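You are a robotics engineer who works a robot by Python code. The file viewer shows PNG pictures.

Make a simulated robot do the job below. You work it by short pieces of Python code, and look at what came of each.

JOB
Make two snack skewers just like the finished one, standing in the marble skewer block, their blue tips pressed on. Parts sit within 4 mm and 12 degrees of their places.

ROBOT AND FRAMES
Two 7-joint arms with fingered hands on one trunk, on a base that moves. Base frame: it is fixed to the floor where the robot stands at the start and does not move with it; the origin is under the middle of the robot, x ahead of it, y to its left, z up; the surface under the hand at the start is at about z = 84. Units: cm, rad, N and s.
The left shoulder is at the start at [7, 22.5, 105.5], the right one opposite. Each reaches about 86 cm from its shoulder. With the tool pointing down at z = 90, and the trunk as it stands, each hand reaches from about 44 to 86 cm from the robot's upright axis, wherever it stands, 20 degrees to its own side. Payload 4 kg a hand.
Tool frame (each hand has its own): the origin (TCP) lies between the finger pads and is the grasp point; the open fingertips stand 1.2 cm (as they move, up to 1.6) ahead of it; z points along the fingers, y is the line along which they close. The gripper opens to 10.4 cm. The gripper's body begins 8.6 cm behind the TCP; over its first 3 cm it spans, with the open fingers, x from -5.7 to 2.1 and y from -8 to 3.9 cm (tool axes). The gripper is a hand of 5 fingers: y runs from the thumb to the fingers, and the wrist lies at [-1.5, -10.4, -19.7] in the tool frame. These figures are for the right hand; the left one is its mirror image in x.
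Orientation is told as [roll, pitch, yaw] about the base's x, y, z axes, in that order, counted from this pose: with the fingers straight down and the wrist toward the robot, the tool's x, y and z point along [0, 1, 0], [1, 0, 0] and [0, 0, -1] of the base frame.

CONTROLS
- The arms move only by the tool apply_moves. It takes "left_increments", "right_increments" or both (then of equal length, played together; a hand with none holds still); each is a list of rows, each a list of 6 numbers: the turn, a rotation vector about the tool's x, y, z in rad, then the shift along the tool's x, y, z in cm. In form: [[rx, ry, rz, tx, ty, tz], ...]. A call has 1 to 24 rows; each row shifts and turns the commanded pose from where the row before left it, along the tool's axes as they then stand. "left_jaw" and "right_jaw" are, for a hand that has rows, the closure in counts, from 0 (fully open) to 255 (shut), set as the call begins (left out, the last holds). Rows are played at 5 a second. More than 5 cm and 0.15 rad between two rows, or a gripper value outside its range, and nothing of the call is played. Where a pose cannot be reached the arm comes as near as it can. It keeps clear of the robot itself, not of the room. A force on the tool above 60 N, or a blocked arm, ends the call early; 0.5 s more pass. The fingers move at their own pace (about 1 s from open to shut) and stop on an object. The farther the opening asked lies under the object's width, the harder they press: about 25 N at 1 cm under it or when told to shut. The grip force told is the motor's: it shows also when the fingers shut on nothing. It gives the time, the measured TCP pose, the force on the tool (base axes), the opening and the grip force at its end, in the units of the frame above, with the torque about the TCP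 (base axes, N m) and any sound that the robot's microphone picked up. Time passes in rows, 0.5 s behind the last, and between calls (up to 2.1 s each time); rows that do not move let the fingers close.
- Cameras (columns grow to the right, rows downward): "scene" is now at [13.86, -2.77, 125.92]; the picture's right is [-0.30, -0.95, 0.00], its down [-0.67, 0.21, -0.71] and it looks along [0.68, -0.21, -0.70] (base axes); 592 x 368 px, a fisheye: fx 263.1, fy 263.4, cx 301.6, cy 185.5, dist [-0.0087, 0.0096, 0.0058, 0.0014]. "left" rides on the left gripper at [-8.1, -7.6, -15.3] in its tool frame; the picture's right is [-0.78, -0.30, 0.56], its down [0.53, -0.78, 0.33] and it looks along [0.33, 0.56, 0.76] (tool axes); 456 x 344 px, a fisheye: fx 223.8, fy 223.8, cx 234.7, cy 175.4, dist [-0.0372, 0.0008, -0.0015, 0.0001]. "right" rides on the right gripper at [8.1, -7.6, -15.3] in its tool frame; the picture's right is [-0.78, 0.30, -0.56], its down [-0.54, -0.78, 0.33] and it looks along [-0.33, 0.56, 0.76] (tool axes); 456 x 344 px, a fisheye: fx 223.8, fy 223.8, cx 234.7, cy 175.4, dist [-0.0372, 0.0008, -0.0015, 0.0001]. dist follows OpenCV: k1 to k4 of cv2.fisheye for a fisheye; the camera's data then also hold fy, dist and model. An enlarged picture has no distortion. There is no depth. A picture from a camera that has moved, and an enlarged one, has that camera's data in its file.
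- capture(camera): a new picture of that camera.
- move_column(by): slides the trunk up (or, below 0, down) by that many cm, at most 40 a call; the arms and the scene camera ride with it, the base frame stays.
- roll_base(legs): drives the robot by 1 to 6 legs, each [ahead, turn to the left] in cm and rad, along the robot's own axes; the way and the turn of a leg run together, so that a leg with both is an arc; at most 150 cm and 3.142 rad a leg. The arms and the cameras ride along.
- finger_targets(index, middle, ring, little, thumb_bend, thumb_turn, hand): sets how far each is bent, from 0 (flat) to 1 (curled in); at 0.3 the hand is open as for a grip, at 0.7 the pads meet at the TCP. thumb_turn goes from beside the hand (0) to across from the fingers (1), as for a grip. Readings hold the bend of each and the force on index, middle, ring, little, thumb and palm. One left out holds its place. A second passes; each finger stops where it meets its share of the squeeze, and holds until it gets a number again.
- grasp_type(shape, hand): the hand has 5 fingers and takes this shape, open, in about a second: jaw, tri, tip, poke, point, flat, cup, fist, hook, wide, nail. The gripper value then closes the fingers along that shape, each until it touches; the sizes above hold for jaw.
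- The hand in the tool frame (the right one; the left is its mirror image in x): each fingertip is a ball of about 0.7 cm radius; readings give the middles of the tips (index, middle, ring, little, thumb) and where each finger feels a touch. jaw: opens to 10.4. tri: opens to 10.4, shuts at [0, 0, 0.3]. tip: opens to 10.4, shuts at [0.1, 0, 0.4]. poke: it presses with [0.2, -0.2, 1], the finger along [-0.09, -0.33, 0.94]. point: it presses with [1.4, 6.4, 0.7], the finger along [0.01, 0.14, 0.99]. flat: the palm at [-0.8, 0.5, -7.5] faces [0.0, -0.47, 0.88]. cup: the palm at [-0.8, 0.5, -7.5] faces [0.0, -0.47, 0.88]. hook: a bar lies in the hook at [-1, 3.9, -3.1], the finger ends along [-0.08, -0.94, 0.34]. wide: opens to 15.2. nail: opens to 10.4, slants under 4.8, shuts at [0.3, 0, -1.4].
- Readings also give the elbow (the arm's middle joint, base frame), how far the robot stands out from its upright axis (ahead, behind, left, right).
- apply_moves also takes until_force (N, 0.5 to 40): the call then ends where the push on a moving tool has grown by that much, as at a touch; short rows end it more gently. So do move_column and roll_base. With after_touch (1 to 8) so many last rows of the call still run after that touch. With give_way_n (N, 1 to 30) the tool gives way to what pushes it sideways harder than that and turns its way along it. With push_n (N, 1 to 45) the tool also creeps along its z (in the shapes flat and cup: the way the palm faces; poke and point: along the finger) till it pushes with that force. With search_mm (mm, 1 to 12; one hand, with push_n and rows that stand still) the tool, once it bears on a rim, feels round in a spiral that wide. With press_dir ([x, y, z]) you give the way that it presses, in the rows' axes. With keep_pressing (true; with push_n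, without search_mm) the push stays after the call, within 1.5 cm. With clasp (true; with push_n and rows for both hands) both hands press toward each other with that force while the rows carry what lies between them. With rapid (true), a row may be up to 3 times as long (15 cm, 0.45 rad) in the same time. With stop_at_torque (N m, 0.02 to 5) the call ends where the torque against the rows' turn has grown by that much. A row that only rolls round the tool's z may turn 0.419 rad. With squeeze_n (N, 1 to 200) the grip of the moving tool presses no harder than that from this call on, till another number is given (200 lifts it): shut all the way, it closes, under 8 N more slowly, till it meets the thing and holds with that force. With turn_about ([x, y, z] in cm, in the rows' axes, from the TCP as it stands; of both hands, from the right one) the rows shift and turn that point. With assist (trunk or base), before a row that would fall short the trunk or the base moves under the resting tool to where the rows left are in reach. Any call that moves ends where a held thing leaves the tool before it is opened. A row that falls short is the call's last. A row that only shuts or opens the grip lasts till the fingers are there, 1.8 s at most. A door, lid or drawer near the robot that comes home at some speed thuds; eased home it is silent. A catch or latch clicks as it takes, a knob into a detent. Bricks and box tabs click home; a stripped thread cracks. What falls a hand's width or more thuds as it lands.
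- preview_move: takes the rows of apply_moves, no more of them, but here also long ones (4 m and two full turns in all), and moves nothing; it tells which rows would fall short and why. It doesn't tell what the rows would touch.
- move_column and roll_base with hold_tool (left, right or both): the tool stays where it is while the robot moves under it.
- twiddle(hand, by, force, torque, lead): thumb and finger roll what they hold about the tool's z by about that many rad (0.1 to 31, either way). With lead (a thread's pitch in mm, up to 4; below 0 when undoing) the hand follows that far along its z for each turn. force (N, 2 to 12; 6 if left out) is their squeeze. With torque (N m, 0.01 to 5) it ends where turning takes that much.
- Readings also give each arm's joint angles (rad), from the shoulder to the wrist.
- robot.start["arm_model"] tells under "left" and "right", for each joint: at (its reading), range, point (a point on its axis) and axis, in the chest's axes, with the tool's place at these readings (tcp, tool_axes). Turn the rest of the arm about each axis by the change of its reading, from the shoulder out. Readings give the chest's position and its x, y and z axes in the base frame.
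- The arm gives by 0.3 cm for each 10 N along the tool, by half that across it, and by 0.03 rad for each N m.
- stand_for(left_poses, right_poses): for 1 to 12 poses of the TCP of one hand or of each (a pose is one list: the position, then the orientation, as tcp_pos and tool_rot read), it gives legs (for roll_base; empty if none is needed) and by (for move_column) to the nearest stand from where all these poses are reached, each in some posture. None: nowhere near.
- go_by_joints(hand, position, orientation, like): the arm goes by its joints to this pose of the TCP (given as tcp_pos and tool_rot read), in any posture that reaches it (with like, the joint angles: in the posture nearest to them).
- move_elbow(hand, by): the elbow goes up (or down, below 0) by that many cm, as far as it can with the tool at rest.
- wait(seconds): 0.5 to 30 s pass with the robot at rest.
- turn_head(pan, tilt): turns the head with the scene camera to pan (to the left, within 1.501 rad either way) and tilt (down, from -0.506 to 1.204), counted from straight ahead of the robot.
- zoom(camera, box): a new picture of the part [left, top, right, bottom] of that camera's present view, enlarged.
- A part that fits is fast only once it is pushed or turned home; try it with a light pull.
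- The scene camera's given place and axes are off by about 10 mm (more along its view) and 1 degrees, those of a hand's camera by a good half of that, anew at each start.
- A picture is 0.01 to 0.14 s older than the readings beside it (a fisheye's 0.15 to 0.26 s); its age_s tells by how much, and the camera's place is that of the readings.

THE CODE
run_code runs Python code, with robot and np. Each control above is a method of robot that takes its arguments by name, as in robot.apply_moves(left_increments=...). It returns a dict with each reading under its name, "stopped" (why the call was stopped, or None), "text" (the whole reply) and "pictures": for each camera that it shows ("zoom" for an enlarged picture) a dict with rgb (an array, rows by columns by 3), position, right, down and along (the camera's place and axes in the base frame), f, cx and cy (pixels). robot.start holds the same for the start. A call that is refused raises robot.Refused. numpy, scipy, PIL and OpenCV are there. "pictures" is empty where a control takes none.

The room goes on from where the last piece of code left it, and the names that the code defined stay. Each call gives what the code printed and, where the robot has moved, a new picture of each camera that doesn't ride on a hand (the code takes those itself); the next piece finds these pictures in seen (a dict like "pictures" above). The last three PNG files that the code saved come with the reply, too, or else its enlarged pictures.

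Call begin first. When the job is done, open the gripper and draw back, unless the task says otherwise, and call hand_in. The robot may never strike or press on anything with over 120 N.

Request:
begin()

```text
The code runs in /workdir/runs/start0.
time_s: 0.0
left_tcp_pos: [60.8, 10.44, 111.4]
left_tool_rot: [-0.001, -0.001, 0.0]
left_force: [-0.8, 0.3, 0.1]
left_wrist_torque: [-0.02, 0.0, 0.01]
left_opening: 10.36
left_finger_force: 0.0
left_shape: jaw
left_bend: [0.3, 0.3, 0.3, 0.3, 0.3, 0.97]
left_finger forces: [0.1, 0.0, 0.0, 0.0, 0.1, 0.0]
left_fingertips: [[-0.59, 5.78, 0.28], [1.11, 5.95, 0.39], [2.86, 6.0, 0.01], [4.25, 5.75, -1.91], [-0.03, -5.93, 0.2]]
left_joint angles: [1.602, 0.248, -0.712, 1.403, 0.785, -2.011, 0.7]
left_elbow: [39.34, 29.2, 108.16]
right_tcp_pos: [50.1, -30.79, 114.81]
right_tool_rot: [0.001, 0.0, 0.0]
right_force: [-0.9, 0.5, 0.0]
right_wrist_torque: [-0.01, -0.02, 0.02]
right_opening: 10.36
right_finger_force: 0.1
right_shape: jaw
right_bend: [0.3, 0.3, 0.3, 0.3, 0.3, 0.97]
right_finger forces: [0.0, 0.0, 0.0, 0.1, 0.1, 0.0]
right_fingertips: [[0.5, 5.77, 0.3], [-1.15, 5.88, 0.4], [-2.81, 5.95, 0.07], [-4.26, 5.71, -1.94], [0.08, -5.91, 0.23]]
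right_joint angles: [-0.173, 2.314, 0.599, 1.721, 2.032, -1.175, 0.555]
right_elbow: [12.68, -46.28, 128.07]
trunk travel left (down, up): [-55.0, 39.0]
robot x, y, heading: [0.04, 0.29, -0.001]
stands out: [68.4, 27.0, 37.1, 54.1]
chest position: [0.09, 0.0, 105.55]
chest axes: [[1.0, 0.0, -0.0002], [0.0, 1.0, 0.0001], [0.0002, -0.0001, 1.0]]
head pan, tilt: [-0.302, 0.775]
at 0 s; pictures: scene
```

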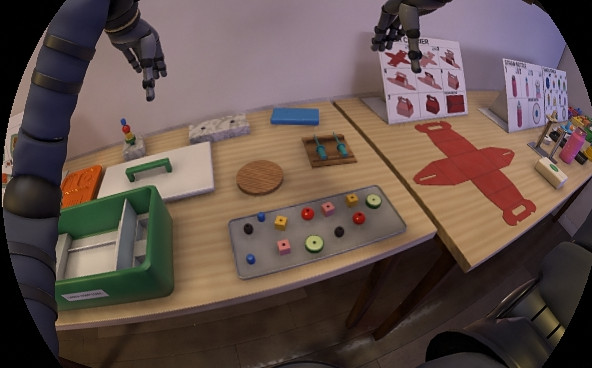

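```python
from PIL import Image
import cv2, json
print(robot.start.keys())
print(robot.start['arm_model'])
def save(p,name,scale=1):
    im=Image.fromarray(np.asarray(p['rgb']).astype(np.uint8))
    if scale!=1: im=im.resize((int(im.width*scale),int(im.height*scale)),Image.LANCZOS)
    im.save(name)
def meta(p): return {k:v for k,v in p.items() if k!='rgb'}
Z={}
for n,b in dict(sample=[95,105,175,175],tray=[220,170,420,290],sk=[285,115,375,180]).items():
    r=robot.zoom(camera='scene',box=b)
    Z[n]=r['pictures']['zoom']; print(meta(Z[n]),Z[n]['rgb'].shape)
    save(Z[n],n+'.png')
```

```text
dict_keys(['stopped', 'text', 'time_s', 'left_tcp_pos', 'left_tool_rot', 'left_force', 'left_wrist_torque', 'left_opening', 'left_finger_force', 'left_shape', 'left_bend', 'left_finger forces', 'left_fingertips', 'left_joint angles', 'left_elbow', 'right_tcp_pos', 'right_tool_rot', 'right_force', 'right_wrist_torque', 'right_opening', 'right_finger_force', 'right_shape', 'right_bend', 'right_finger forces', 'right_fingertips', 'right_joint angles', 'right_elbow', 'trunk travel left (down, up)', 'robot x, y, heading', 'stands out', 'chest position', 'chest axes', 'head pan, tilt', 'pictures', 'arm_model'])
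{'left': {'at': [1.60151, 0.24801, -0.7114, 1.40272, 0.7861, -2.0101, 0.69988], 'range': [[-1.15192, 2.96706], [-0.40143, 2.56563], [-2.56563, 2.56563], [0.03491, 2.51327], [-2.86234, 2.86234], [-2.00713, 2.00713], [-3.00197, 3.00197]], 'point': [[6.98, 15.51, 0.01], [6.98, 22.51, 0.01], [16.57, 24.94, 0.3], [39.23, 29.34, 2.52], [44.04, 24.26, 9.82], [50.3, 11.97, 25.77], [53.61, 11.97, 21.37]], 'axis': [[0.0, -1.0, 0.0001], [-0.0308, 0.0001, 0.9995], [-0.969, -0.2454, -0.0299], [0.2059, -0.7344, -0.6468], [-0.2969, 0.5829, -0.7564], [-0.5142, -0.765, -0.3877], [-0.6019, 0.0, 0.7985]], 'slides': [False, False, False, False, False, False, False], 'tcp': [60.75, 10.47, 6.04], 'tool_axes': [[-0.0002, 1.0, -0.0001], [1.0, 0.0002, 0.0002], [0.0002, -0.0001, -1.0]]}, 'right': {'at': [-0.17244, 2.31483, 0.59812, 1.72089, 2.03209, -1.17478, 0.55536], 'range': [[-1.15192, 2.96706], [-0.40143, 2.56563], [-2.56563, 2.56563], [0.03491, 2.51327], [-2.86234, 2.86234], [-2.00713, 2.00713], [-3.00197, 3.00197]], 'point': [[6.98, -15.49, 0.01], [6.98, -22.49, 0.01], [8.13, -29.77, 6.62], [12.58, -46.0, 22.56], [21.59, -42.51, 25.59], [39.67, -32.25, 29.04], [42.98, -32.24, 24.65]], 'axis': [[0.0, -1.0, 0.0001], [-0.9852, 0.0, 0.1714], [0.1161, -0.7357, 0.6673], [-0.4505, 0.5598, 0.6955], [0.8579, 0.4871, 0.1637], [0.4218, -0.8495, 0.317], [0.6017, 0.0007, -0.7987]], 'slides': [False, False, False, False, False, False, False], 'tcp': [50.11, -30.73, 9.31], 'tool_axes': [[-0.0007, 1.0, 0.0003], [1.0, 0.0007, -0.0002], [-0.0002, 0.0003, -1.0]]}}
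{'position': array([ 13.86,  -2.77, 125.92]), 'right': array([-0.2968, -0.9549,  0.    ]), 'down': array([-0.6684,  0.2078, -0.7142]), 'along': array([ 0.682 , -0.212 , -0.6999]), 'f': 1138.4, 'cx': 1187.7, 'cy': 551.6, 'age_s': 0.196} (592, 592, 3)
{'position': array([ 13.86,  -2.77, 125.92]), 'right': array([-0.2968, -0.9549,  0.    ]), 'down': array([-0.6684,  0.2078, -0.7142]), 'along': array([ 0.682 , -0.212 , -0.6999]), 'f': 692.9, 'cx': 235.6, 'cy': 160.8, 'age_s': 0.196} (592, 592, 3)
{'position': array([ 13.86,  -2.77, 125.92]), 'right': array([-0.2968, -0.9549,  0.    ]), 'down': array([-0.6684,  0.2078, -0.7142]), 'along': array([ 0.682 , -0.212 , -0.6999]), 'f': 1648.1, 'cx': 106.7, 'cy': 545.6, 'age_s': 0.196} (592, 592, 3)
at 0 s; pictures: sample.png, tray.png, sk.png
```

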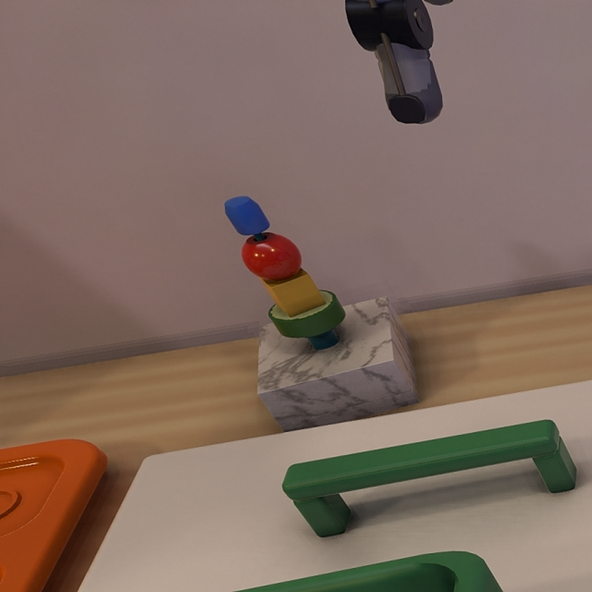

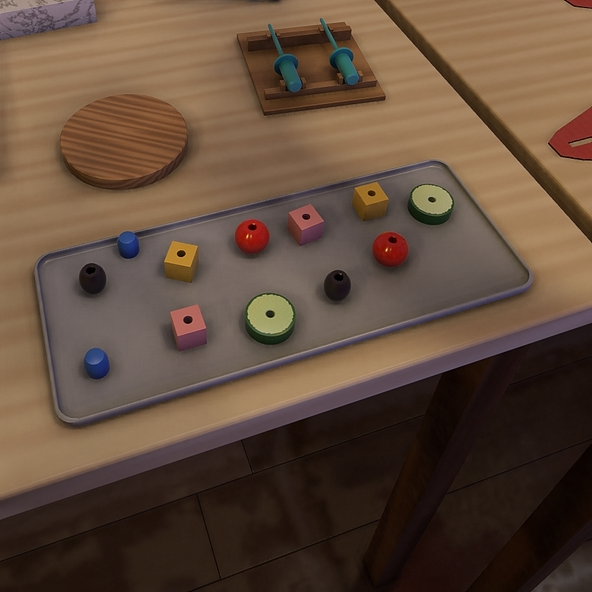

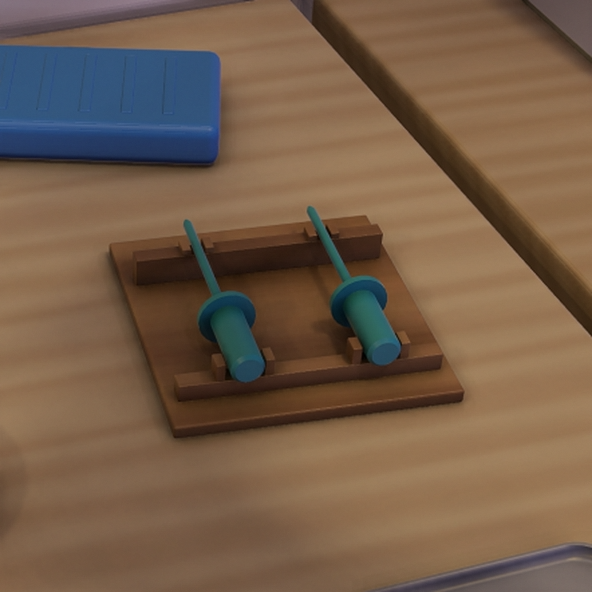

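```python
r=robot.zoom(camera='scene',box=[180,95,260,155]); Z['block']=r['pictures']['zoom']; save(Z['block'],'block.png')
r=robot.capture(camera='left'); L0=r['pictures']['left']; save(L0,'l.png',2); print(meta(L0))
r=robot.capture(camera='right'); R0=r['pictures']['right']; save(R0,'r.png',2); print(meta(R0))
S0=robot.start['pictures']['scene']; print(meta(S0))
```

```text
{'position': array([ 53.25,   2.24, 126.78]), 'right': array([-0.2947, -0.7765, -0.5569]), 'down': array([-0.7767,  0.5342, -0.3338]), 'along': array([ 0.5567,  0.3342, -0.7605]), 'f': 223.8, 'cx': 234.7, 'cy': 175.4, 'fy': 223.8, 'dist': array([-0.0372,  0.0008, -0.0015,  0.0001]), 'model': 'fisheye', 'age_s': 0.225}
{'position': array([ 42.43, -22.7 , 130.24]), 'right': array([ 0.2977, -0.776 ,  0.556 ]), 'down': array([-0.7768, -0.5355, -0.3313]), 'along': array([ 0.5549, -0.3333, -0.7622]), 'f': 223.8, 'cx': 234.7, 'cy': 175.4, 'fy': 223.8, 'dist': array([-0.0372,  0.0008, -0.0015,  0.0001]), 'model': 'fisheye', 'age_s': 0.25}
{'position': array([ 13.86,  -2.77, 125.92]), 'right': array([-0.2968, -0.9549,  0.    ]), 'down': array([-0.6684,  0.2078, -0.7142]), 'along': array([ 0.682 , -0.212 , -0.6999]), 'f': 263.1, 'cx': 301.6, 'cy': 185.5, 'fy': 263.4, 'dist': array([-0.0087,  0.0096,  0.0058,  0.0014]), 'model': 'fisheye', 'age_s': 0.196}
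at 0 s; pictures: block.png, l.png, r.png
```

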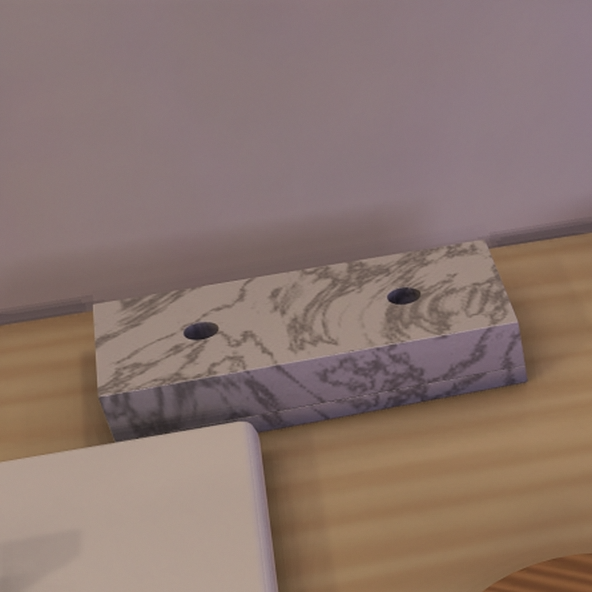

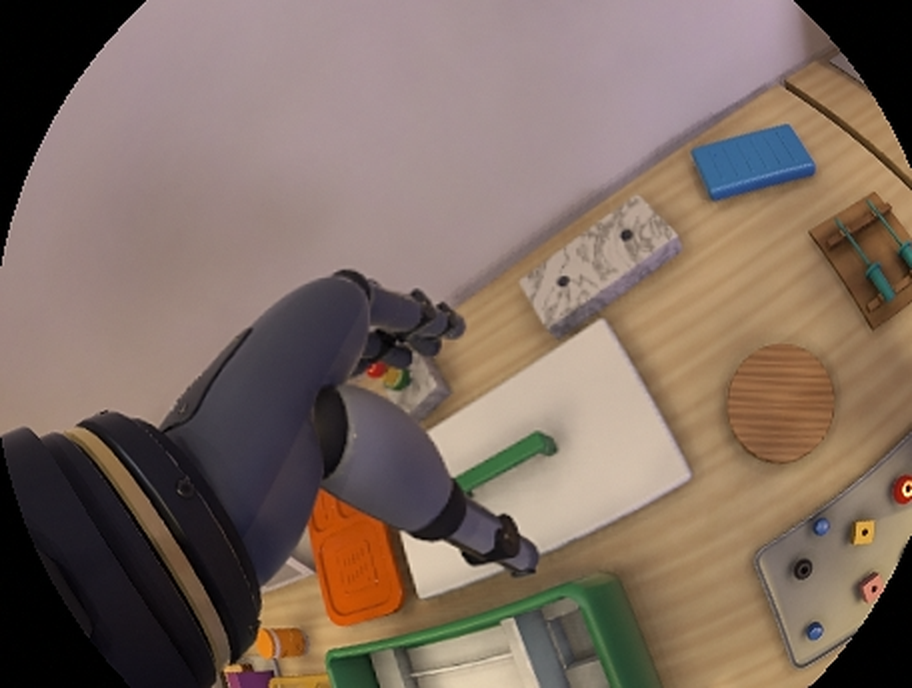

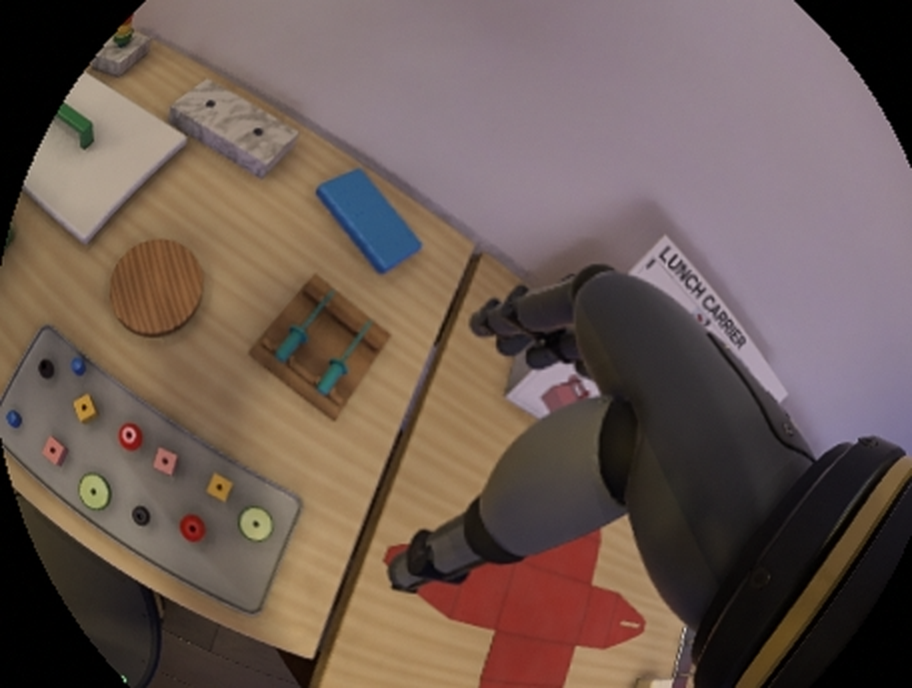

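```python
from scipy.spatial.transform import Rotation as Rot
np.set_printoptions(precision=3,suppress=True,linewidth=160)
def ray(p,u,v):
    if p.get('model')=='fisheye':
        x=(u-p['cx'])/p['f']; y=(v-p['cy'])/p['fy']; td=np.hypot(x,y); k=p['dist']; t=td
        for _ in range(20): t=td/(1+k[0]*t**2+k[1]*t**4+k[2]*t**6+k[3]*t**8)
        d=np.array([np.sin(t)*x/max(td,1e-9),np.sin(t)*y/max(td,1e-9),np.cos(t)])
    else:
        d=np.array([(u-p['cx'])/p['f'],(v-p['cy'])/p['f'],1.0])
    w=d[0]*np.array(p['right'])+d[1]*np.array(p['down'])+d[2]*np.array(p['along'])
    return np.array(p['position'],float),w/np.linalg.norm(w)
def proj(p,X):
    d=np.array(X,float)-p['position']; x,y,z=d@p['right'],d@p['down'],d@p['along']
    if p.get('model')=='fisheye':
        r=np.hypot(x,y); t=np.arctan2(r,z); k=p['dist']; td=t*(1+k[0]*t**2+k[1]*t**4+k[2]*t**6+k[3]*t**8)
        return np.array([p['cx']+p['f']*td*x/r,p['cy']+p['fy']*td*y/r])
    return np.array([p['cx']+p['f']*x/z,p['cy']+p['f']*y/z])
def onz(p,u,v,z):
    o,d=ray(p,u,v); return o+d*(z-o[2])/d[2]
def tri(*rs):
    A=np.zeros((3,3));b=np.zeros(3)
    for o,d in rs:
        M=np.eye(3)-np.outer(d,d);A+=M;b+=M@o
    X=np.linalg.solve(A,b)
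    return X,[round(float(np.linalg.norm(np.cross(X-o,d))),3) for o,d in rs]
print('holeL',tri(ray(Z['block'],201,330),ray(L0,563/2,281/2),ray(R0,210/2,103/2)))
print('holeR',tri(ray(Z['block'],403,295),ray(L0,627/2,235/2),ray(R0,258/2,131/2)))
print('cheeseL',tri(ray(Z['tray'],181,254),ray(L0,865/2,532/2),ray(R0,83/2,407/2)))
print('cucR',tri(ray(Z['tray'],431,199),ray(R0,255/2,524/2)))
print('cucL',tri(ray(Z['tray'],270,314),ray(R0,93/2,492/2)))
print('tipL',tri(ray(Z['sk'],187,221),ray(R0,331/2,292/2),ray(L0,838/2,219/2)))
print('rest corner',tri(ray(Z['sk'],174,430),ray(R0,249/2,351/2),ray(L0,873/2,327/2)))
print('sample',tri(ray(Z['sample'],270,255),ray(L0,376/2,371/2)))
```

```text
holeL (array([81.629,  6.089, 88.559]), [0.551, 0.161, 0.5])
holeR (array([82.162, -2.555, 88.361]), [0.483, 0.013, 0.472])
cheeseL (array([44.101, -7.676, 86.827]), [0.436, 0.506, 0.55])
cucR (array([ 43.698, -27.72 ,  86.642]), [0.014, 0.014])
cucL (array([ 37.507, -12.407,  86.953]), [0.077, 0.077])
tipL (array([ 69.857, -23.387,  86.797]), [0.342, 0.237, 0.154])
rest corner (array([ 59.308, -19.227,  84.788]), [0.359, 0.271, 0.206])
sample (array([82.786, 28.831, 93.539]), [0.101, 0.101])
at 0 s; pictures: none, as the robot has not moved
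```

```python
import time
R0m=np.array([[0,1,0],[1,0,0],[0,0,-1.]]).T
def rpy2R(r): return Rot.from_euler('xyz',r).as_matrix()@R0m
def R2rpy(R): return Rot.from_matrix(R@R0m.T).as_euler('xyz')
ST=dict(robot.start)
def upd(r):
    for k,v in r.items():
        if k not in('pictures',): ST[k]=v
    return r
def pose(h): return np.array(ST[h+'_tcp_pos'],float),rpy2R(ST[h+'_tool_rot'])
def rows_to(p0,Ra,p1,Rb,ds=4.0,dr=0.12,nmin=1):
    rv=Rot.from_matrix(Ra.T@Rb).as_rotvec(); d=np.array(p1,float)-p0
    n=int(max(nmin,np.ceil(np.linalg.norm(d)/ds),np.ceil(np.linalg.norm(rv)/dr)))
    rows=[];R=Ra.copy()
    for i in range(n):
        rows.append([*map(float,rv/n),*map(float,R.T@d/n)]); R=R@Rot.from_rotvec(rv/n).as_matrix()
    return rows
AM=robot.start['arm_model']
def fk(h,q):
    m=AM[h]; R=np.eye(3); t=np.zeros(3); pts=[]
    for i in range(7):
        a=np.array(m['axis'][i]);a/=np.linalg.norm(a);p=np.array(m['point'][i])
        pts.append(R@p+t)
        Ri=Rot.from_rotvec(a*(q[i]-m['at'][i])).as_matrix()
        t=R@(p-Ri@p)+t; R=R@Ri
    return R@np.array(m['tcp'])+t,R@np.array(m['tool_axes']).T,np.array(pts)
def zoom_at(cam,X,half=38,base=None):
    p=base or robot.capture(camera=cam)['pictures'][cam]
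    u,v=proj(p,X); H,W=p['rgb'].shape[:2]
    u=min(max(u,half),W-half);v=min(max(v,half),H-half)
    return robot.zoom(camera=cam,box=[int(round(u-half)),int(round(v-half)),int(round(u+half)),int(round(v+half))])['pictures']['zoom']
z=robot.zoom(camera='scene',box=[108,114,152,158])['pictures']['zoom']; save(z,'a.png'); print(meta(z))
for uv in [(530,272),(600,222),(700,140)]:
    print(onz(L0,uv[0]/2,uv[1]/2,84))
for uv in [(330,158),(400,203),(470,245)]:
    print(onz(R0,uv[0]/2,uv[1]/2,84))
r=robot.preview_move(right_increments=rows_to(*pose('right'),[45,-25,100],rpy2R([0,0,0.5])))
print(r)
```

```text
{'position': array([ 13.86,  -2.77, 125.92]), 'right': array([-0.297, -0.955,  0.   ]), 'down': array([-0.668,  0.208, -0.714]), 'along': array([ 0.682, -0.212, -0.7  ]), 'f': 2017.6, 'cx': 1889.9, 'cy': 763.4, 'age_s': 0.196}
[89.312  9.465 84.   ]
[89.448 -1.453 84.   ]
[ 91.395 -19.621  84.   ]
[ 90.393 -11.313  84.   ]
[ 91.084 -23.986  84.   ]
[ 92.834 -36.616  84.   ]
{'stopped': None, 'text': 'every row is in reach\nright fingertips at the last pose, as now bent (base frame): [[49.8, -21.7, 99.7], [50.7, -23.1, 99.6], [51.5, -24.6, 100.0], [52.1, -26.0, 101.9], [39.8, -27.8, 99.8]]', 'every row is in reach': '', 'right fingertips at the last pose, as now bent (base frame)': [[49.8, -21.7, 99.7], [50.7, -23.1, 99.6], [51.5, -24.6, 100.0], [52.1, -26.0, 101.9], [39.8, -27.8, 99.8]], 'pictures': {}}
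at 0 s; pictures: scene, a.png
```

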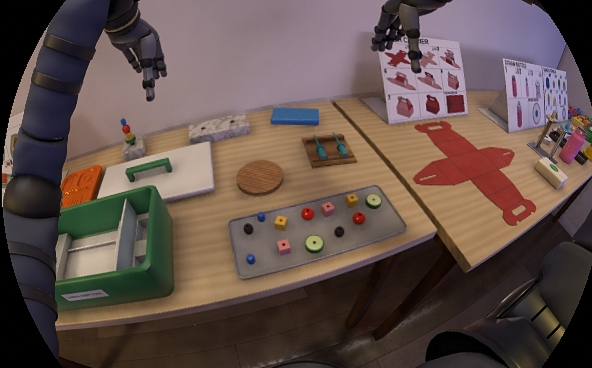

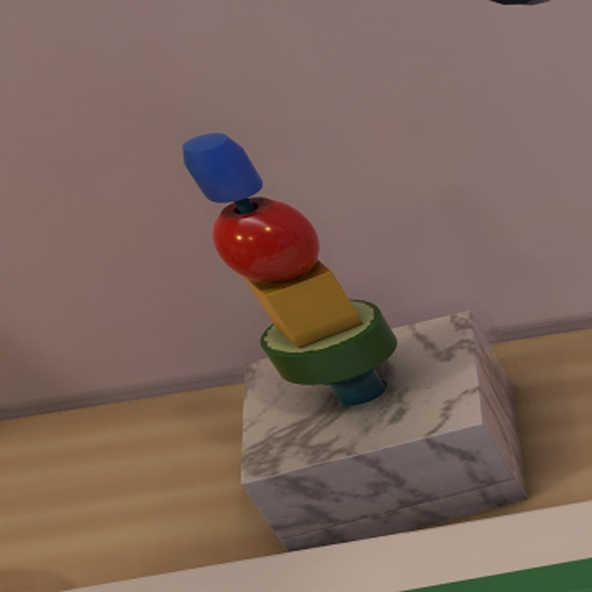

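```python
def show(h):
    print(h,'t',ST['time_s'],'pos',ST[h+'_tcp_pos'],'rot',ST[h+'_tool_rot'],'F',ST[h+'_force'],'open',ST[h+'_opening'],'grip',ST[h+'_finger_force'],'ff',ST[h+'_finger forces'],'stop',ST.get('stopped'))
def rows_play(h,rows,jaw=None,**kw):
    out=None
    for i in range(0,len(rows),24):
        a={h+'_increments':rows[i:i+24]}
        if jaw is not None: a[h+'_jaw']=int(jaw)
        out=upd(robot.apply_moves(**a,**kw))
        if out['stopped']: print('STOPPED',out['stopped']); break
    return out
def jaw(h,j,n=1,**kw): return rows_play(h,[[0]*6]*n,jaw=j,**kw)
for sh in ['tip','tri','nail']:
    r=upd(robot.grasp_type(shape=sh,hand='right'))
    for j in [0,130,190,230,255]:
        r=jaw('right',j)
        print(sh,j,r['right_opening'],r['right_bend'],r['right_fingertips'])
    jaw('right',0)
print(r['text'])
```

```text
tip 0 10.4 [0.3, 0.93, 0.95, 0.96, 0.3, 0.97] [[-0.05, 5.75, 0.23], [-0.93, -0.38, -4.64], [-2.55, -0.67, -5.57], [-3.7, -0.79, -6.15], [0.02, -5.96, 0.24]]
tip 130 4.99 [0.5, 0.93, 0.95, 0.96, 0.51, 1.0] [[0.03, 3.24, 0.37], [-0.93, -0.38, -4.64], [-2.45, -0.69, -5.62], [-3.59, -0.75, -6.16], [0.0, -3.4, 0.34]]
tip 190 2.52 [0.63, 0.93, 0.95, 0.96, 0.61, 1.0] [[0.07, 1.66, 0.2], [-0.88, -0.34, -4.74], [-2.45, -0.69, -5.62], [-3.59, -0.75, -6.16], [0.0, -1.83, 0.19]]
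tip 230 1.12 [0.66, 0.93, 0.95, 0.96, 0.66, 1.0] [[0.06, 1.2, 0.5], [-0.88, -0.4, -4.73], [-2.45, -0.69, -5.62], [-3.59, -0.75, -6.16], [0.04, -1.3, 0.18]]
tip 255 0.03 [0.7, 0.94, 0.96, 0.98, 0.7, 1.0] [[0.17, 0.3, 0.4], [-0.87, -0.39, -4.91], [-2.46, -0.71, -5.71], [-3.66, -0.78, -6.34], [-0.12, -0.55, 0.27]]
tri 0 9.74 [0.32, 0.3, 0.95, 0.96, 0.34, 0.97] [[0.9, 5.59, 0.4], [-0.92, 5.87, 0.4], [-2.41, -0.72, -5.64], [-3.64, -0.72, -6.13], [0.0, -6.03, 0.23]]
tri 130 5.07 [0.5, 0.5, 0.95, 0.96, 0.51, 1.0] [[0.91, 3.2, 0.4], [-1.01, 3.34, 0.43], [-2.51, -0.74, -5.61], [-3.6, -0.78, -6.05], [0.03, -3.27, 0.36]]
tri 190 2.54 [0.6, 0.6, 0.95, 0.96, 0.6, 1.0] [[0.9, 2.05, 0.36], [-0.94, 2.01, 0.4], [-2.51, -0.74, -5.61], [-3.56, -0.84, -6.18], [-0.02, -2.04, 0.25]]
tri 230 1.14 [0.7, 0.7, 0.96, 0.97, 0.65, 1.0] [[0.87, 0.84, 0.27], [-0.96, 0.9, 0.33], [-2.47, -0.7, -5.7], [-3.7, -0.78, -6.38], [0.1, -0.78, 0.15]]
tri 255 0.0 [0.7, 0.71, 0.96, 0.97, 0.7, 1.0] [[0.79, 0.31, 0.43], [-0.85, 0.18, 0.27], [-2.47, -0.7, -5.7], [-3.63, -0.81, -6.27], [0.06, -0.44, 0.21]]
nail 0 9.76 [0.3, 0.93, 0.95, 0.96, 0.35, 0.97] [[0.03, 5.79, 0.23], [-0.88, -0.35, -4.73], [-2.47, -0.75, -5.48], [-3.61, -0.83, -6.19], [-0.02, -6.01, 0.08]]
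nail 130 5.13 [0.6, 0.94, 0.96, 0.97, 0.39, 1.0] [[0.07, 3.04, -1.18], [-1.0, -0.44, -4.78], [-2.46, -0.67, -5.64], [-3.61, -0.83, -6.19], [0.0, -3.04, -1.38]]
nail 190 2.6 [0.71, 0.93, 0.95, 0.96, 0.5, 1.0] [[0.21, 1.98, -1.33], [-0.89, -0.36, -4.66], [-2.51, -0.71, -5.55], [-3.61, -0.83, -6.19], [0.22, -2.09, -1.48]]
nail 230 1.01 [0.74, 0.94, 0.95, 0.97, 0.5, 1.0] [[0.3, 1.06, -1.37], [-0.95, -0.48, -4.8], [-2.49, -0.73, -5.65], [-3.61, -0.83, -6.19], [0.18, -1.3, -1.61]]
nail 255 0.0 [0.77, 0.94, 0.96, 0.97, 0.51, 1.0] [[0.44, 0.33, -1.36], [-0.85, -0.38, -4.87], [-2.49, -0.73, -5.65], [-3.65, -0.76, -6.3], [0.18, -0.71, -1.51]]
time_s: 30.3
left_tcp_pos: [60.8, 10.44, 111.4]
left_tool_rot: [-0.001, -0.001, 0.0]
left_force: [0.2, -0.4, 0.7]
left_mean force: [-0.02, 0.15, 0.15]
left_wrist_torque: [0.02, -0.03, 0.01]
left_opening: 10.36
left_finger_force: 0.0
left_shape: jaw
left_bend: [0.3, 0.3, 0.3, 0.3, 0.3, 0.97]
left_finger forces: [0.0, 0.1, 0.0, 0.0, 0.0, 0.1]
left_fingertips: [[-0.59, 5.78, 0.28], [1.11, 5.95, 0.39], [2.86, 6.0, 0.01], [4.25, 5.75, -1.91], [-0.03, -5.93, 0.2]]
left_joint angles: [1.602, 0.248, -0.712, 1.403, 0.785, -2.011, 0.7]
left_elbow: [39.34, 29.2, 108.16]
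right_tcp_pos: [50.1, -30.79, 114.81]
right_tool_rot: [0.001, 0.0, 0.0]
right_force: [0.2, -0.5, 0.2]
right_mean force: [0.25, 0.03, -0.49]
right_wrist_torque: [0.01, 0.0, 0.03]
right_opening: 0.0
right_finger_force: 24.8
right_shape: nail
right_bend: [0.77, 0.94, 0.96, 0.97, 0.51, 1.0]
right_finger forces: [0.0, 0.0, 0.0, 0.1, 0.0, 0.0]
right_fingertips: [[0.44, 0.33, -1.36], [-0.85, -0.38, -4.87], [-2.49, -0.73, -5.65], [-3.65, -0.76, -6.3], [0.18, -0.71, -1.51]]
right_joint angles: [-0.173, 2.314, 0.599, 1.721, 2.032, -1.175, 0.555]
right_elbow: [12.68, -46.28, 128.07]
right joints allow a turn about the tool's z of: [1.396, -1.92]
trunk travel left (down, up): [-55.0, 39.0]
robot x, y, heading: [0.04, 0.29, -0.001]
stands out: [68.4, 27.0, 37.1, 54.1]
chest position: [0.09, 0.0, 105.55]
chest axes: [[1.0, 0.0, -0.0002], [0.0, 1.0, 0.0001], [0.0002, -0.0001, 1.0]]
head pan, tilt: [-0.302, 0.775]
at 32 s; pictures: scene
```

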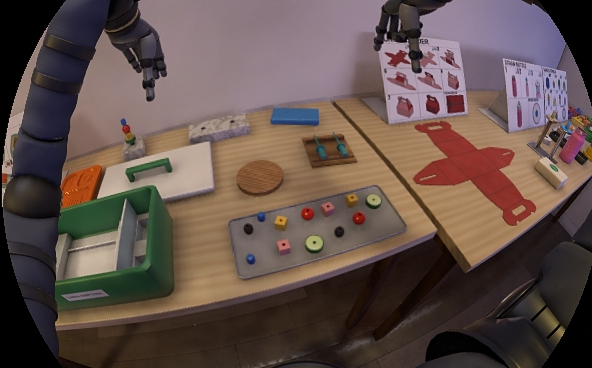

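```python
def prev(h,rows):
    r=robot.preview_move(**{h+'_increments':rows[:24]}); return r['text']
def go(h,p,R=None,ds=4.0,dr=0.12,check=True,fix=0,**kw):
    p0,Ra=pose(h)
    if R is None: R=Ra
    R=np.array(R,float)
    if R.shape==(3,): R=rpy2R(R)
    rows=rows_to(p0,Ra,p,R,ds,dr)
    if check:
        t=prev(h,rows)
        if not t.startswith('every row is in reach'):
            print('NOT MOVED:',t); raise RuntimeError('reach')
    r=rows_play(h,rows,**kw)
    for _ in range(fix):
        if r['stopped']: break
        p0,Ra=pose(h)
        r=rows_play(h,rows_to(p0,Ra,p,R,ds,dr))
    return r
def err(h,p,R):
    p0,Ra=pose(h); R=np.array(R,float)
    if R.shape==(3,): R=rpy2R(R)
    return p0-np.array(p),Rot.from_matrix(Ra@R.T).as_rotvec()
upd(robot.grasp_type(shape='tri',hand='right')); jaw('right',0)
tg=([52,-27,100],[0,0,0.0])
go('right',*tg); show('right'); print(err('right',*tg))
p=robot.capture(camera='right')['pictures']['right']; save(p,'r.png',2)
z=zoom_at('right',[44,-23,86.5],base=p); save(z,'a.png'); print(meta(z),z['rgb'].shape)
z=zoom_at('right',[65,-25,86.5],base=p,half=50); save(z,'b.png'); print(meta(z),z['rgb'].shape)
```

```text
right t 34.2 pos [52.12, -26.88, 99.98] rot [0.001, 0.002, 0.0] F [-0.8, 0.2, 0.4] open 10.25 grip 0.2 ff [0.0, 0.0, 0.0, 0.0, 0.0, 0.0] stop None
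(array([ 0.12,  0.12, -0.02]), array([ 0.001,  0.002, -0.   ]))
{'position': array([ 44.45, -18.82, 115.39]), 'right': array([ 0.296, -0.776,  0.557]), 'down': array([-0.778, -0.534, -0.331]), 'along': array([ 0.554, -0.335, -0.762]), 'f': 736.7, 'cx': 693.3, 'cy': -208.0, 'age_s': 0.226} (456, 456, 3)
{'position': array([ 44.45, -18.82, 115.39]), 'right': array([ 0.296, -0.776,  0.557]), 'down': array([-0.778, -0.534, -0.331]), 'along': array([ 0.554, -0.335, -0.762]), 'f': 939.1, 'cx': 380.3, 'cy': 319.3, 'age_s': 0.226} (456, 456, 3)
at 34 s; pictures: scene, r.png, a.png, b.png
```

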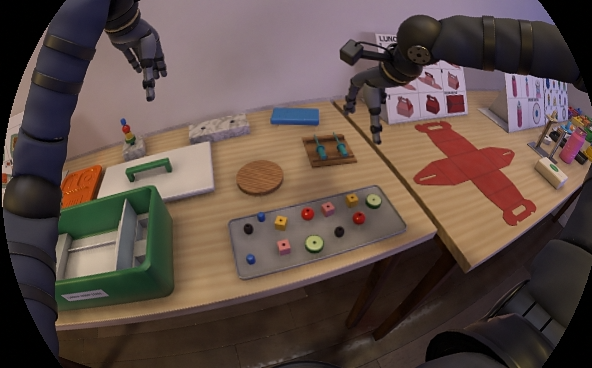

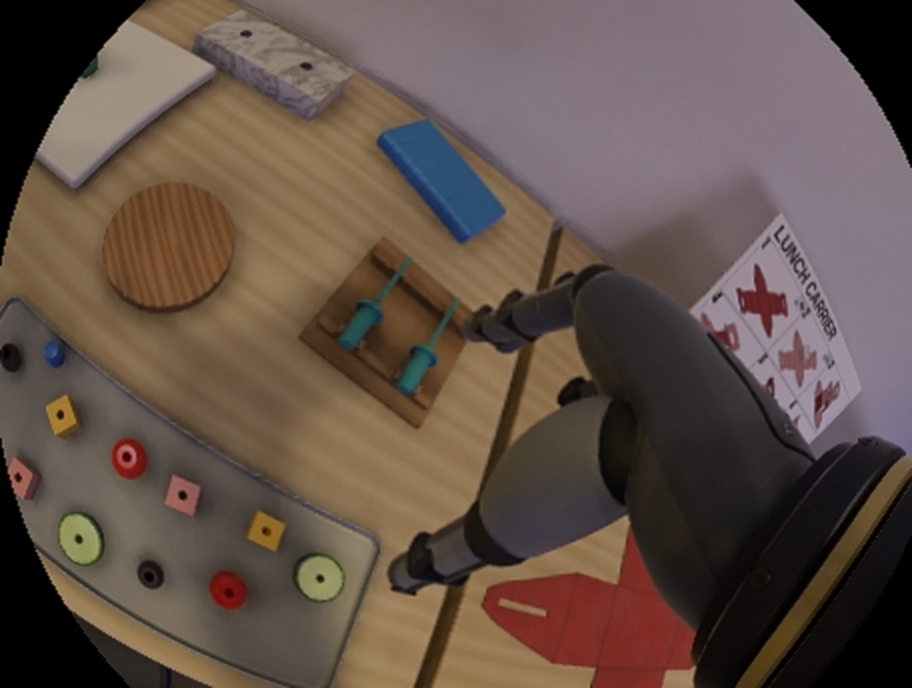

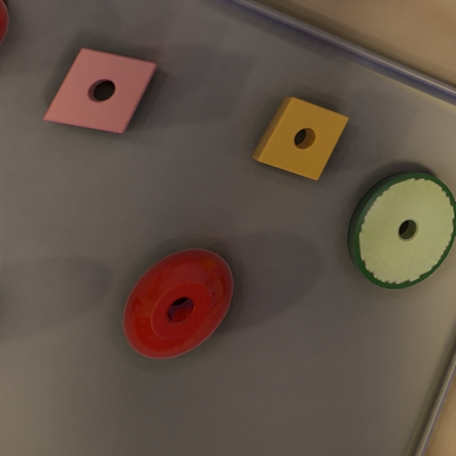

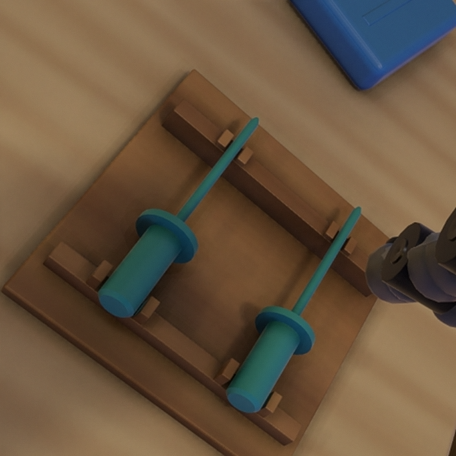

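```python
from scipy.ndimage import map_coordinates, gaussian_filter
from scipy.optimize import minimize, least_squares
def projN(p,X):
    d=np.asarray(X,float)-p['position']; x,y,z=d@p['right'],d@p['down'],d@p['along']
    if p.get('model')=='fisheye':
        r=np.hypot(x,y); t=np.arctan2(r,z); k=p['dist']; td=t*(1+k[0]*t**2+k[1]*t**4+k[2]*t**6+k[3]*t**8)
        return np.stack([p['cx']+p['f']*td*x/r,p['cy']+p['fy']*td*y/r],-1)
    return np.stack([p['cx']+p['f']*x/z,p['cy']+p['f']*y/z],-1)
def rect(p,C,half=2.0,s=50,e1=(0,-1,0),e2=(-1,0,0)):
    n=int(2*half*s); g=(np.arange(n)-(n-1)/2)/s
    X=np.array(C,float)+g[None,:,None]*np.array(e1,float)+g[:,None,None]*np.array(e2,float)
    uv=projN(p,X).astype(np.float32)
    return cv2.remap(np.asarray(p['rgb']).astype(np.uint8),uv[...,0],uv[...,1],cv2.INTER_CUBIC),X
def find_circle(p,C,rad,half=2.0,s=50,search=1.3):
    im,X=rect(p,C,half,s); g=np.log(gaussian_filter(im.astype(float).mean(2),0.8)+15)
    th=np.linspace(0,2*np.pi,48,endpoint=False); c,sn=np.cos(th),np.sin(th); n=g.shape[0]
    def sc(x,y,r,w):
        x=np.asarray(x)[...,None];y=np.asarray(y)[...,None]
        o=map_coordinates(g,[y+(r+w)*sn,x+(r+w)*c],order=1,mode='nearest');i=map_coordinates(g,[y+(r-w)*sn,x+(r-w)*c],order=1,mode='nearest')
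        return np.tanh((o-i)*5).mean(-1)
    a=np.arange(n/2-search*s,n/2+search*s,2); xx,yy=np.meshgrid(a,a)
    S=sc(xx,yy,rad*s,4); k=np.unravel_index(S.argmax(),S.shape)
    r=minimize(lambda v:-sc(v[0],v[1],v[2],1.5),[xx[k],yy[k],rad*s],method='Nelder-Mead',options=dict(initial_simplex=np.array([xx[k],yy[k],rad*s])+np.vstack([np.zeros(3),np.eye(3)*1.5])))
    x,y,rr=r.x
    P=np.array(C,float)+np.array([0,-1,0])*(x-(n-1)/2)/s+np.array([-1,0,0])*(y-(n-1)/2)/s
    im=im.copy(); cv2.circle(im,(int(x*16),int(y*16)),int(rr*16),(0,255,255),1,cv2.LINE_AA,4)
    return P,rr/s,-r.fun,im
pr=robot.capture(camera='right')['pictures']['right']
FE={'cucR':(onz(pr,320/2,578/2,85.5),.3),'chR':(onz(pr,266/2,531/2,86.3),.3),'hamR':(onz(pr,182/2,495/2,86.3),.3),'cucL':(onz(pr,79/2,539/2,85.5),.3),'chL':(onz(pr,61/2,415/2,86.3),.3),'hamL':(onz(pr,18/2,478/2,86.3),.3),'hL':(onz(pr,246/2,34/2,88),.75),'hR':(onz(pr,306/2,66/2,88),.75)}
def mosaic(ims,name,cols=4):
    h,w=ims[0].shape[:2]; rows=-(-len(ims)//cols); M=np.zeros((rows*h,cols*w,3),np.uint8)
    for i,im in enumerate(ims): M[i//cols*h:i//cols*h+h,i%cols*w:i%cols*w+w]=im
    Image.fromarray(M).save(name)
ims=[];t0=time.time()
for k,(C,rad) in FE.items():
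    z=zoom_at('right',C,base=pr); P,rr,s_,im=find_circle(z,C,rad); ims.append(im); print(k,C,P,rr,s_)
mosaic(ims,'a.png'); print(time.time()-t0)
```

```text
cucR [ 43.91  -27.701  85.5  ] [ 43.886 -27.751  85.5  ] 0.29246489270862513 0.9975310459178722
chR [ 45.232 -23.008  86.3  ] [ 45.24 -23.06  86.3 ] 0.3111270194433425 0.9818511886600899
hamR [ 44.496 -17.216  86.3  ] [ 44.489 -17.242  86.3  ] 0.3030181283005098 0.9976285134816356
cucL [ 37.723 -12.041  85.5  ] [ 37.713 -11.999  85.5  ] 0.2813458117002668 0.9988937738116365
chL [43.887 -7.383 86.3  ] [43.883 -7.277 86.3  ] 0.28592243867401984 0.998450994702781
hamL [38.362 -6.459 86.3  ] [38.377 -6.388 86.3  ] 0.29173493053574256 0.9991870050682948
hL [82.08   6.492 88.   ] [82.21   6.631 88.   ] 0.7267276099978224 0.966605108357791
hR [82.502 -2.269 88.   ] [82.536 -2.236 88.   ] 0.7305119986890455 0.9744444179902931
12.96939206123352
at 34 s; pictures: a.png
```

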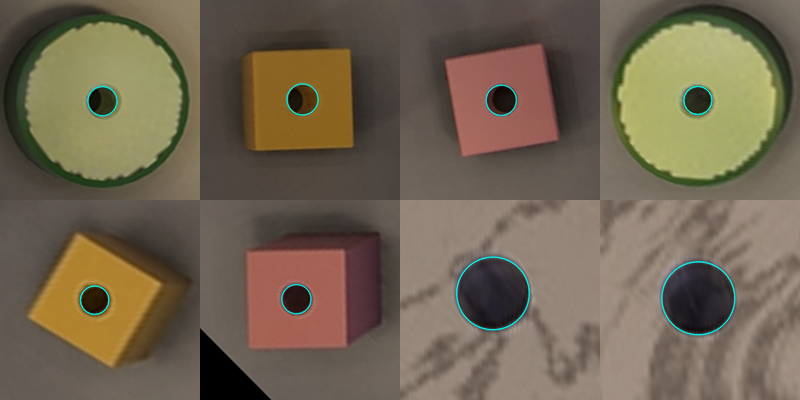

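```python
go('left',[62,30,112],[0,-0.3,0]); show('left')
OBS=[]
def observe(cam,keys=None,name='a.png',maxang=0.95):
    base=robot.capture(camera=cam)['pictures'][cam]; ims=[]
    for k,(C,rad) in FE.items():
        if keys and k not in keys: continue
        d=C-base['position']; d/=np.linalg.norm(d); u,v=proj(base,C); H,W=base['rgb'].shape[:2]
        if np.arccos(d@base['along'])>maxang or not(8<u<W-8 and 8<v<H-8): continue
        z=zoom_at(cam,C,base=base,half=38 if cam!='scene' else 45); P,rr,s_,im=find_circle(z,C,rad,half=2.0 if cam!='scene' else 2.6,search=1.3 if cam!='scene' else 2.0)
        ok=s_>0.85 and abs(rr-rad)<0.06
        im=cv2.resize(im,(200,200)); cv2.putText(im,k+(' ok' if ok else ' X'),(3,14),0,0.5,(255,255,255)); ims.append(im)
        if ok: OBS.append(dict(cam=cam,k=k,cam_p=np.array(z['position']),cam_R=np.array([z['right'],z['down'],z['along']]).T,P=P,t=ST['time_s']))
    return ims
allims=observe('right')
for tg in [([46,-20,98],[0,0,0.6]),([46,-12,100],[0,0,1.2]),([58,-16,102],[-0.3,0.3,0.6])]:
    go('right',*tg); show('right'); print(err('right',*tg))
    allims+=observe('right')
mosaic(allims,'a.png',7)
```

```text
left t 35.8 pos [62.02, 29.82, 112.28] rot [0.003, -0.293, -0.004] F [-1.0, 0.2, 0.1] open 10.37 grip 0.1 ff [0.0, 0.0, 0.1, 0.0, 0.0, 0.1] stop None
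right t 37.5 pos [45.86, -19.83, 98.03] rot [-0.005, -0.002, 0.603] F [-0.2, 0.2, 0.0] open 10.25 grip 0.1 ff [0.0, 0.0, 0.0, 0.0, 0.0, 0.0] stop None
(array([-0.14,  0.17,  0.03]), array([-0.003, -0.004,  0.003]))
right t 39.0 pos [46.16, -12.11, 99.89] rot [0.007, -0.003, 1.201] F [1.0, 0.0, -0.5] open 10.25 grip 0.1 ff [0.1, 0.0, 0.0, 0.0, 0.1, 0.1] stop None
(array([ 0.16, -0.11, -0.11]), array([0.005, 0.005, 0.001]))
right t 40.8 pos [57.8, -15.94, 102.2] rot [-0.301, 0.3, 0.604] F [0.2, -0.3, -0.8] open 10.25 grip 0.1 ff [0.1, 0.1, 0.0, 0.1, 0.0, 0.1] stop None
(array([-0.2 ,  0.06,  0.2 ]), array([-0.001, -0.001,  0.004]))
at 41 s; pictures: scene, a.png
```

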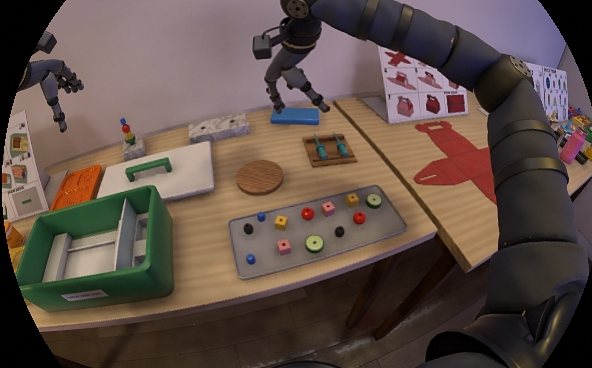

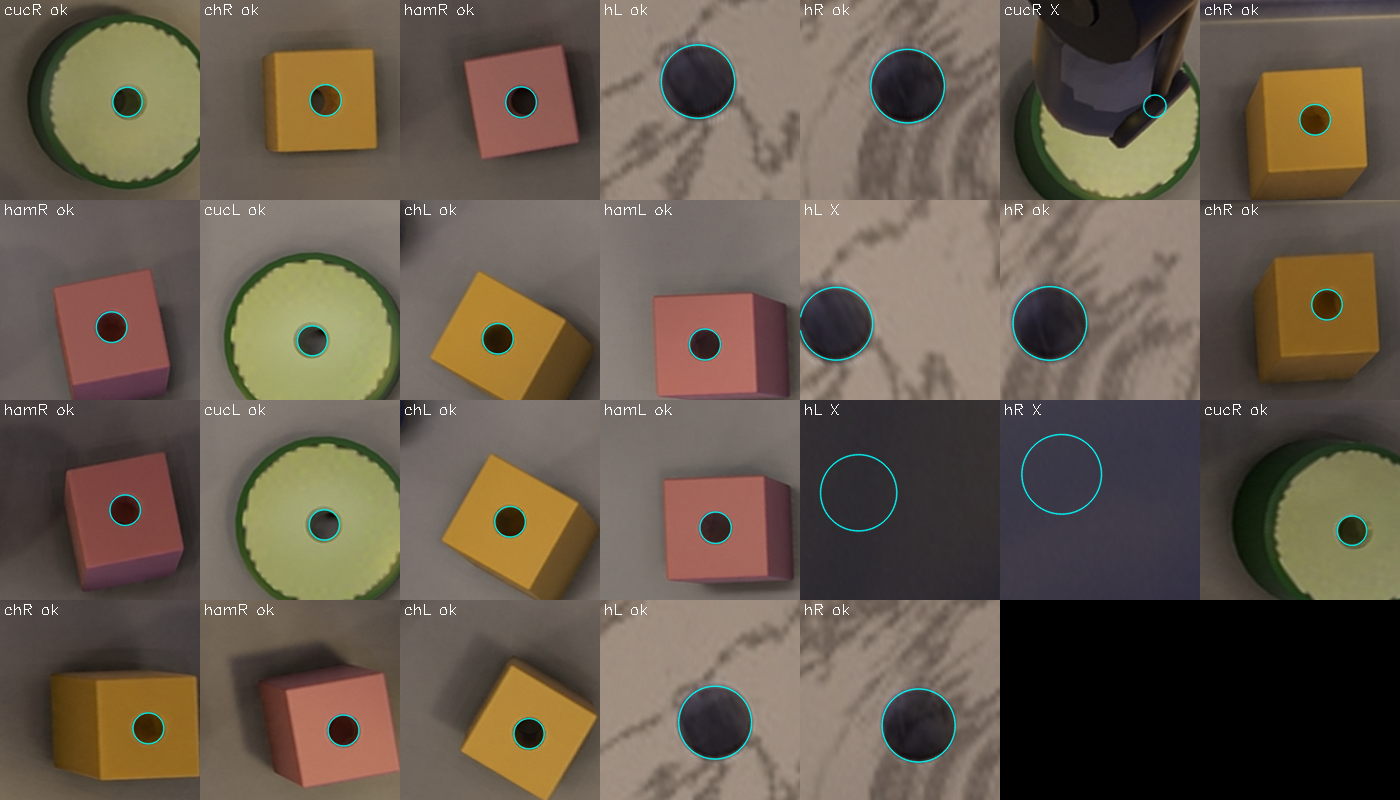

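```python
def wait(s=0.6): return upd(robot.wait(seconds=s))
OBS=[]
for i in range(3):
    wait(0.7); show('right')
    n=len(OBS); observe('right',keys=['chR','hR']); print([(o['k'],o['P']) for o in OBS[n:]], OBS[-1]['cam_p'], ST['chest position'], ST['robot x, y, heading'])
```

```text
right t 41.5 pos [57.81, -15.92, 102.15] rot [-0.3, 0.296, 0.605] F [0.0, -0.6, 0.9] open 10.25 grip 0.1 ff [0.1, 0.0, 0.0, 0.0, 0.0, 0.0] stop None
[('chR', array([ 44.876, -23.615,  86.3  ])), ('hR', array([82.132, -2.299, 88.   ]))] [ 47.72  -8.17 116.16] [0.04, -0.03, 105.44] [0.04, 0.29, -0.001]
right t 42.2 pos [57.81, -15.93, 102.16] rot [-0.299, 0.296, 0.606] F [-0.3, -0.7, -0.9] open 10.25 grip 0.2 ff [0.0, 0.0, 0.0, 0.1, 0.1, 0.0] stop None
[('chR', array([ 44.854, -23.644,  86.3  ])), ('hR', array([82.134, -2.338, 88.   ]))] [ 47.71  -8.18 116.17] [0.03, -0.04, 105.44] [0.04, 0.29, -0.001]
right t 42.9 pos [57.81, -15.92, 102.16] rot [-0.299, 0.296, 0.606] F [-0.6, 0.1, 0.3] open 10.25 grip 0.1 ff [0.0, 0.0, 0.1, 0.1, 0.1, 0.0] stop None
[('chR', array([ 44.857, -23.643,  86.3  ])), ('hR', array([82.133, -2.339, 88.   ]))] [ 47.71  -8.18 116.16] [0.03, -0.04, 105.44] [0.04, 0.29, -0.001]
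at 43 s; pictures: scene, 096_zoom.png, 099_zoom.png, 100_zoom.png
```

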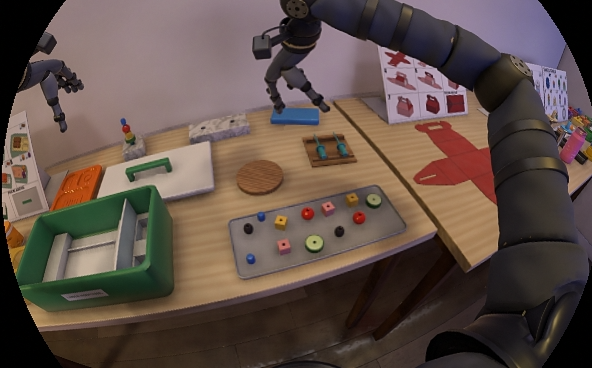

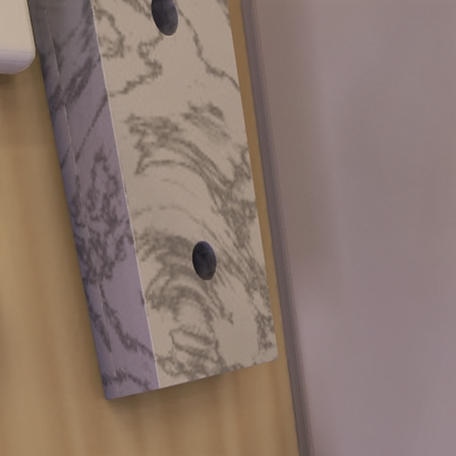

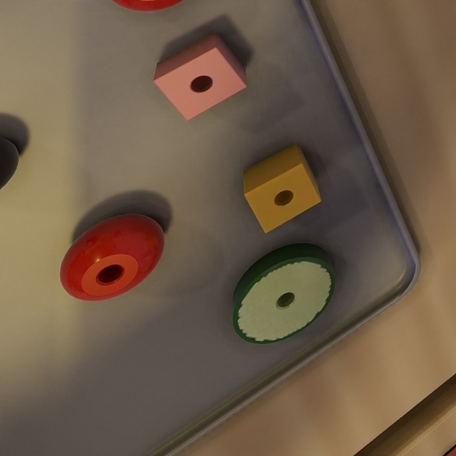

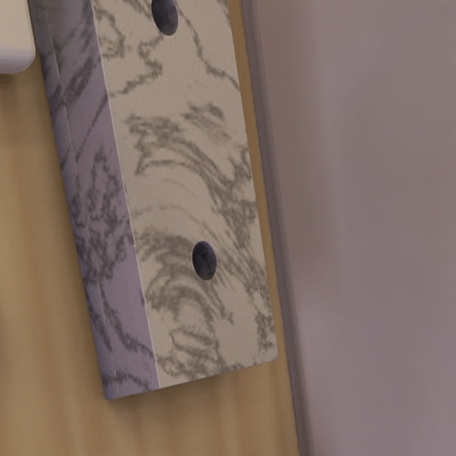

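```python
OBS=[]; allims=observe('right')
for tg in [([70,-8,103],[0,-0.3,0.5]),([76,-4,101],[0,0,0.3]),([70,-4,102],[0.3,-0.2,-0.2]),([52,-27,100],[0,0,0]),([47,-22,96],[0,0,0.6]),([46,-12,98],[0,0,1.3]),([48,-20,99],[0.3,0.3,0.9])]:
    try: go('right',*tg)
    except RuntimeError: continue
    wait(1.2); print(err('right',*tg),ST['chest position'])
    allims+=observe('right')
mosaic(allims,'a.png',8); print(len(OBS))
```

```text
NOT MOVED: right hand would fall short: row 5 (row 5: joint 1, 2 at its end (1 is at the shoulder); short by 2.6 cm and 0.105 rad; another posture of the arm reaches the last pose; with assist the robot looks for a place from which the rows are in reach)
right fingertips at the last pose, as now bent (base frame): [[74.3, -4.9, 104.2], [75.5, -6.2, 104.3], [69.2, -11.5, 108.0], [69.4, -12.6, 108.7], [65.0, -10.9, 101.1]]
NOT MOVED: right hand would fall short: row 1, 2, 3, 4, 5, 6 (row 1: joint 1, 2 at its end (1 is at the shoulder); short by 3.6 cm and 0.087 rad; another posture of the arm reaches the last pose; with assist the robot looks for a place from which the rows are in reach)
right fingertips at the last pose, as now bent (base frame): [[81.0, -1.8, 100.5], [81.9, -3.3, 100.5], [76.1, -6.8, 106.5], [76.3, -7.9, 107.2], [70.3, -6.0, 100.9]]
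NOT MOVED: right hand would fall short: row 1, 2, 3, 4, 5, 6, 7, 8, 9, 10 (row 1: joint 1, 2 at its end (1 is at the shoulder); short by 1.5 cm and 0.105 rad; another posture of the arm reaches the last pose; with assist the robot looks for a place from which the rows are in reach)
right fingertips at the last pose, as now bent (base frame): [[75.5, -4.4, 102.9], [75.6, -6.1, 102.5], [67.7, -7.8, 106.3], [67.2, -9.0, 106.6], [64.3, -3.0, 100.7]]
(array([ 0.  , -0.1 ,  0.03]), array([-0.006, -0.001,  0.001])) [0.02, -0.05, 105.46]
(array([-0.02, -0.05, -0.01]), array([ 0.008, -0.004, -0.005])) [0.05, 0.02, 105.38]
(array([ 0.06,  0.22, -0.07]), array([-0.007,  0.002,  0.002])) [-0.04, 0.06, 105.43]
(array([ 0.03, -0.13, -0.06]), array([0.003, 0.001, 0.002])) [-0.04, 0.07, 105.43]
31
at 54 s; pictures: scene, a.png
```

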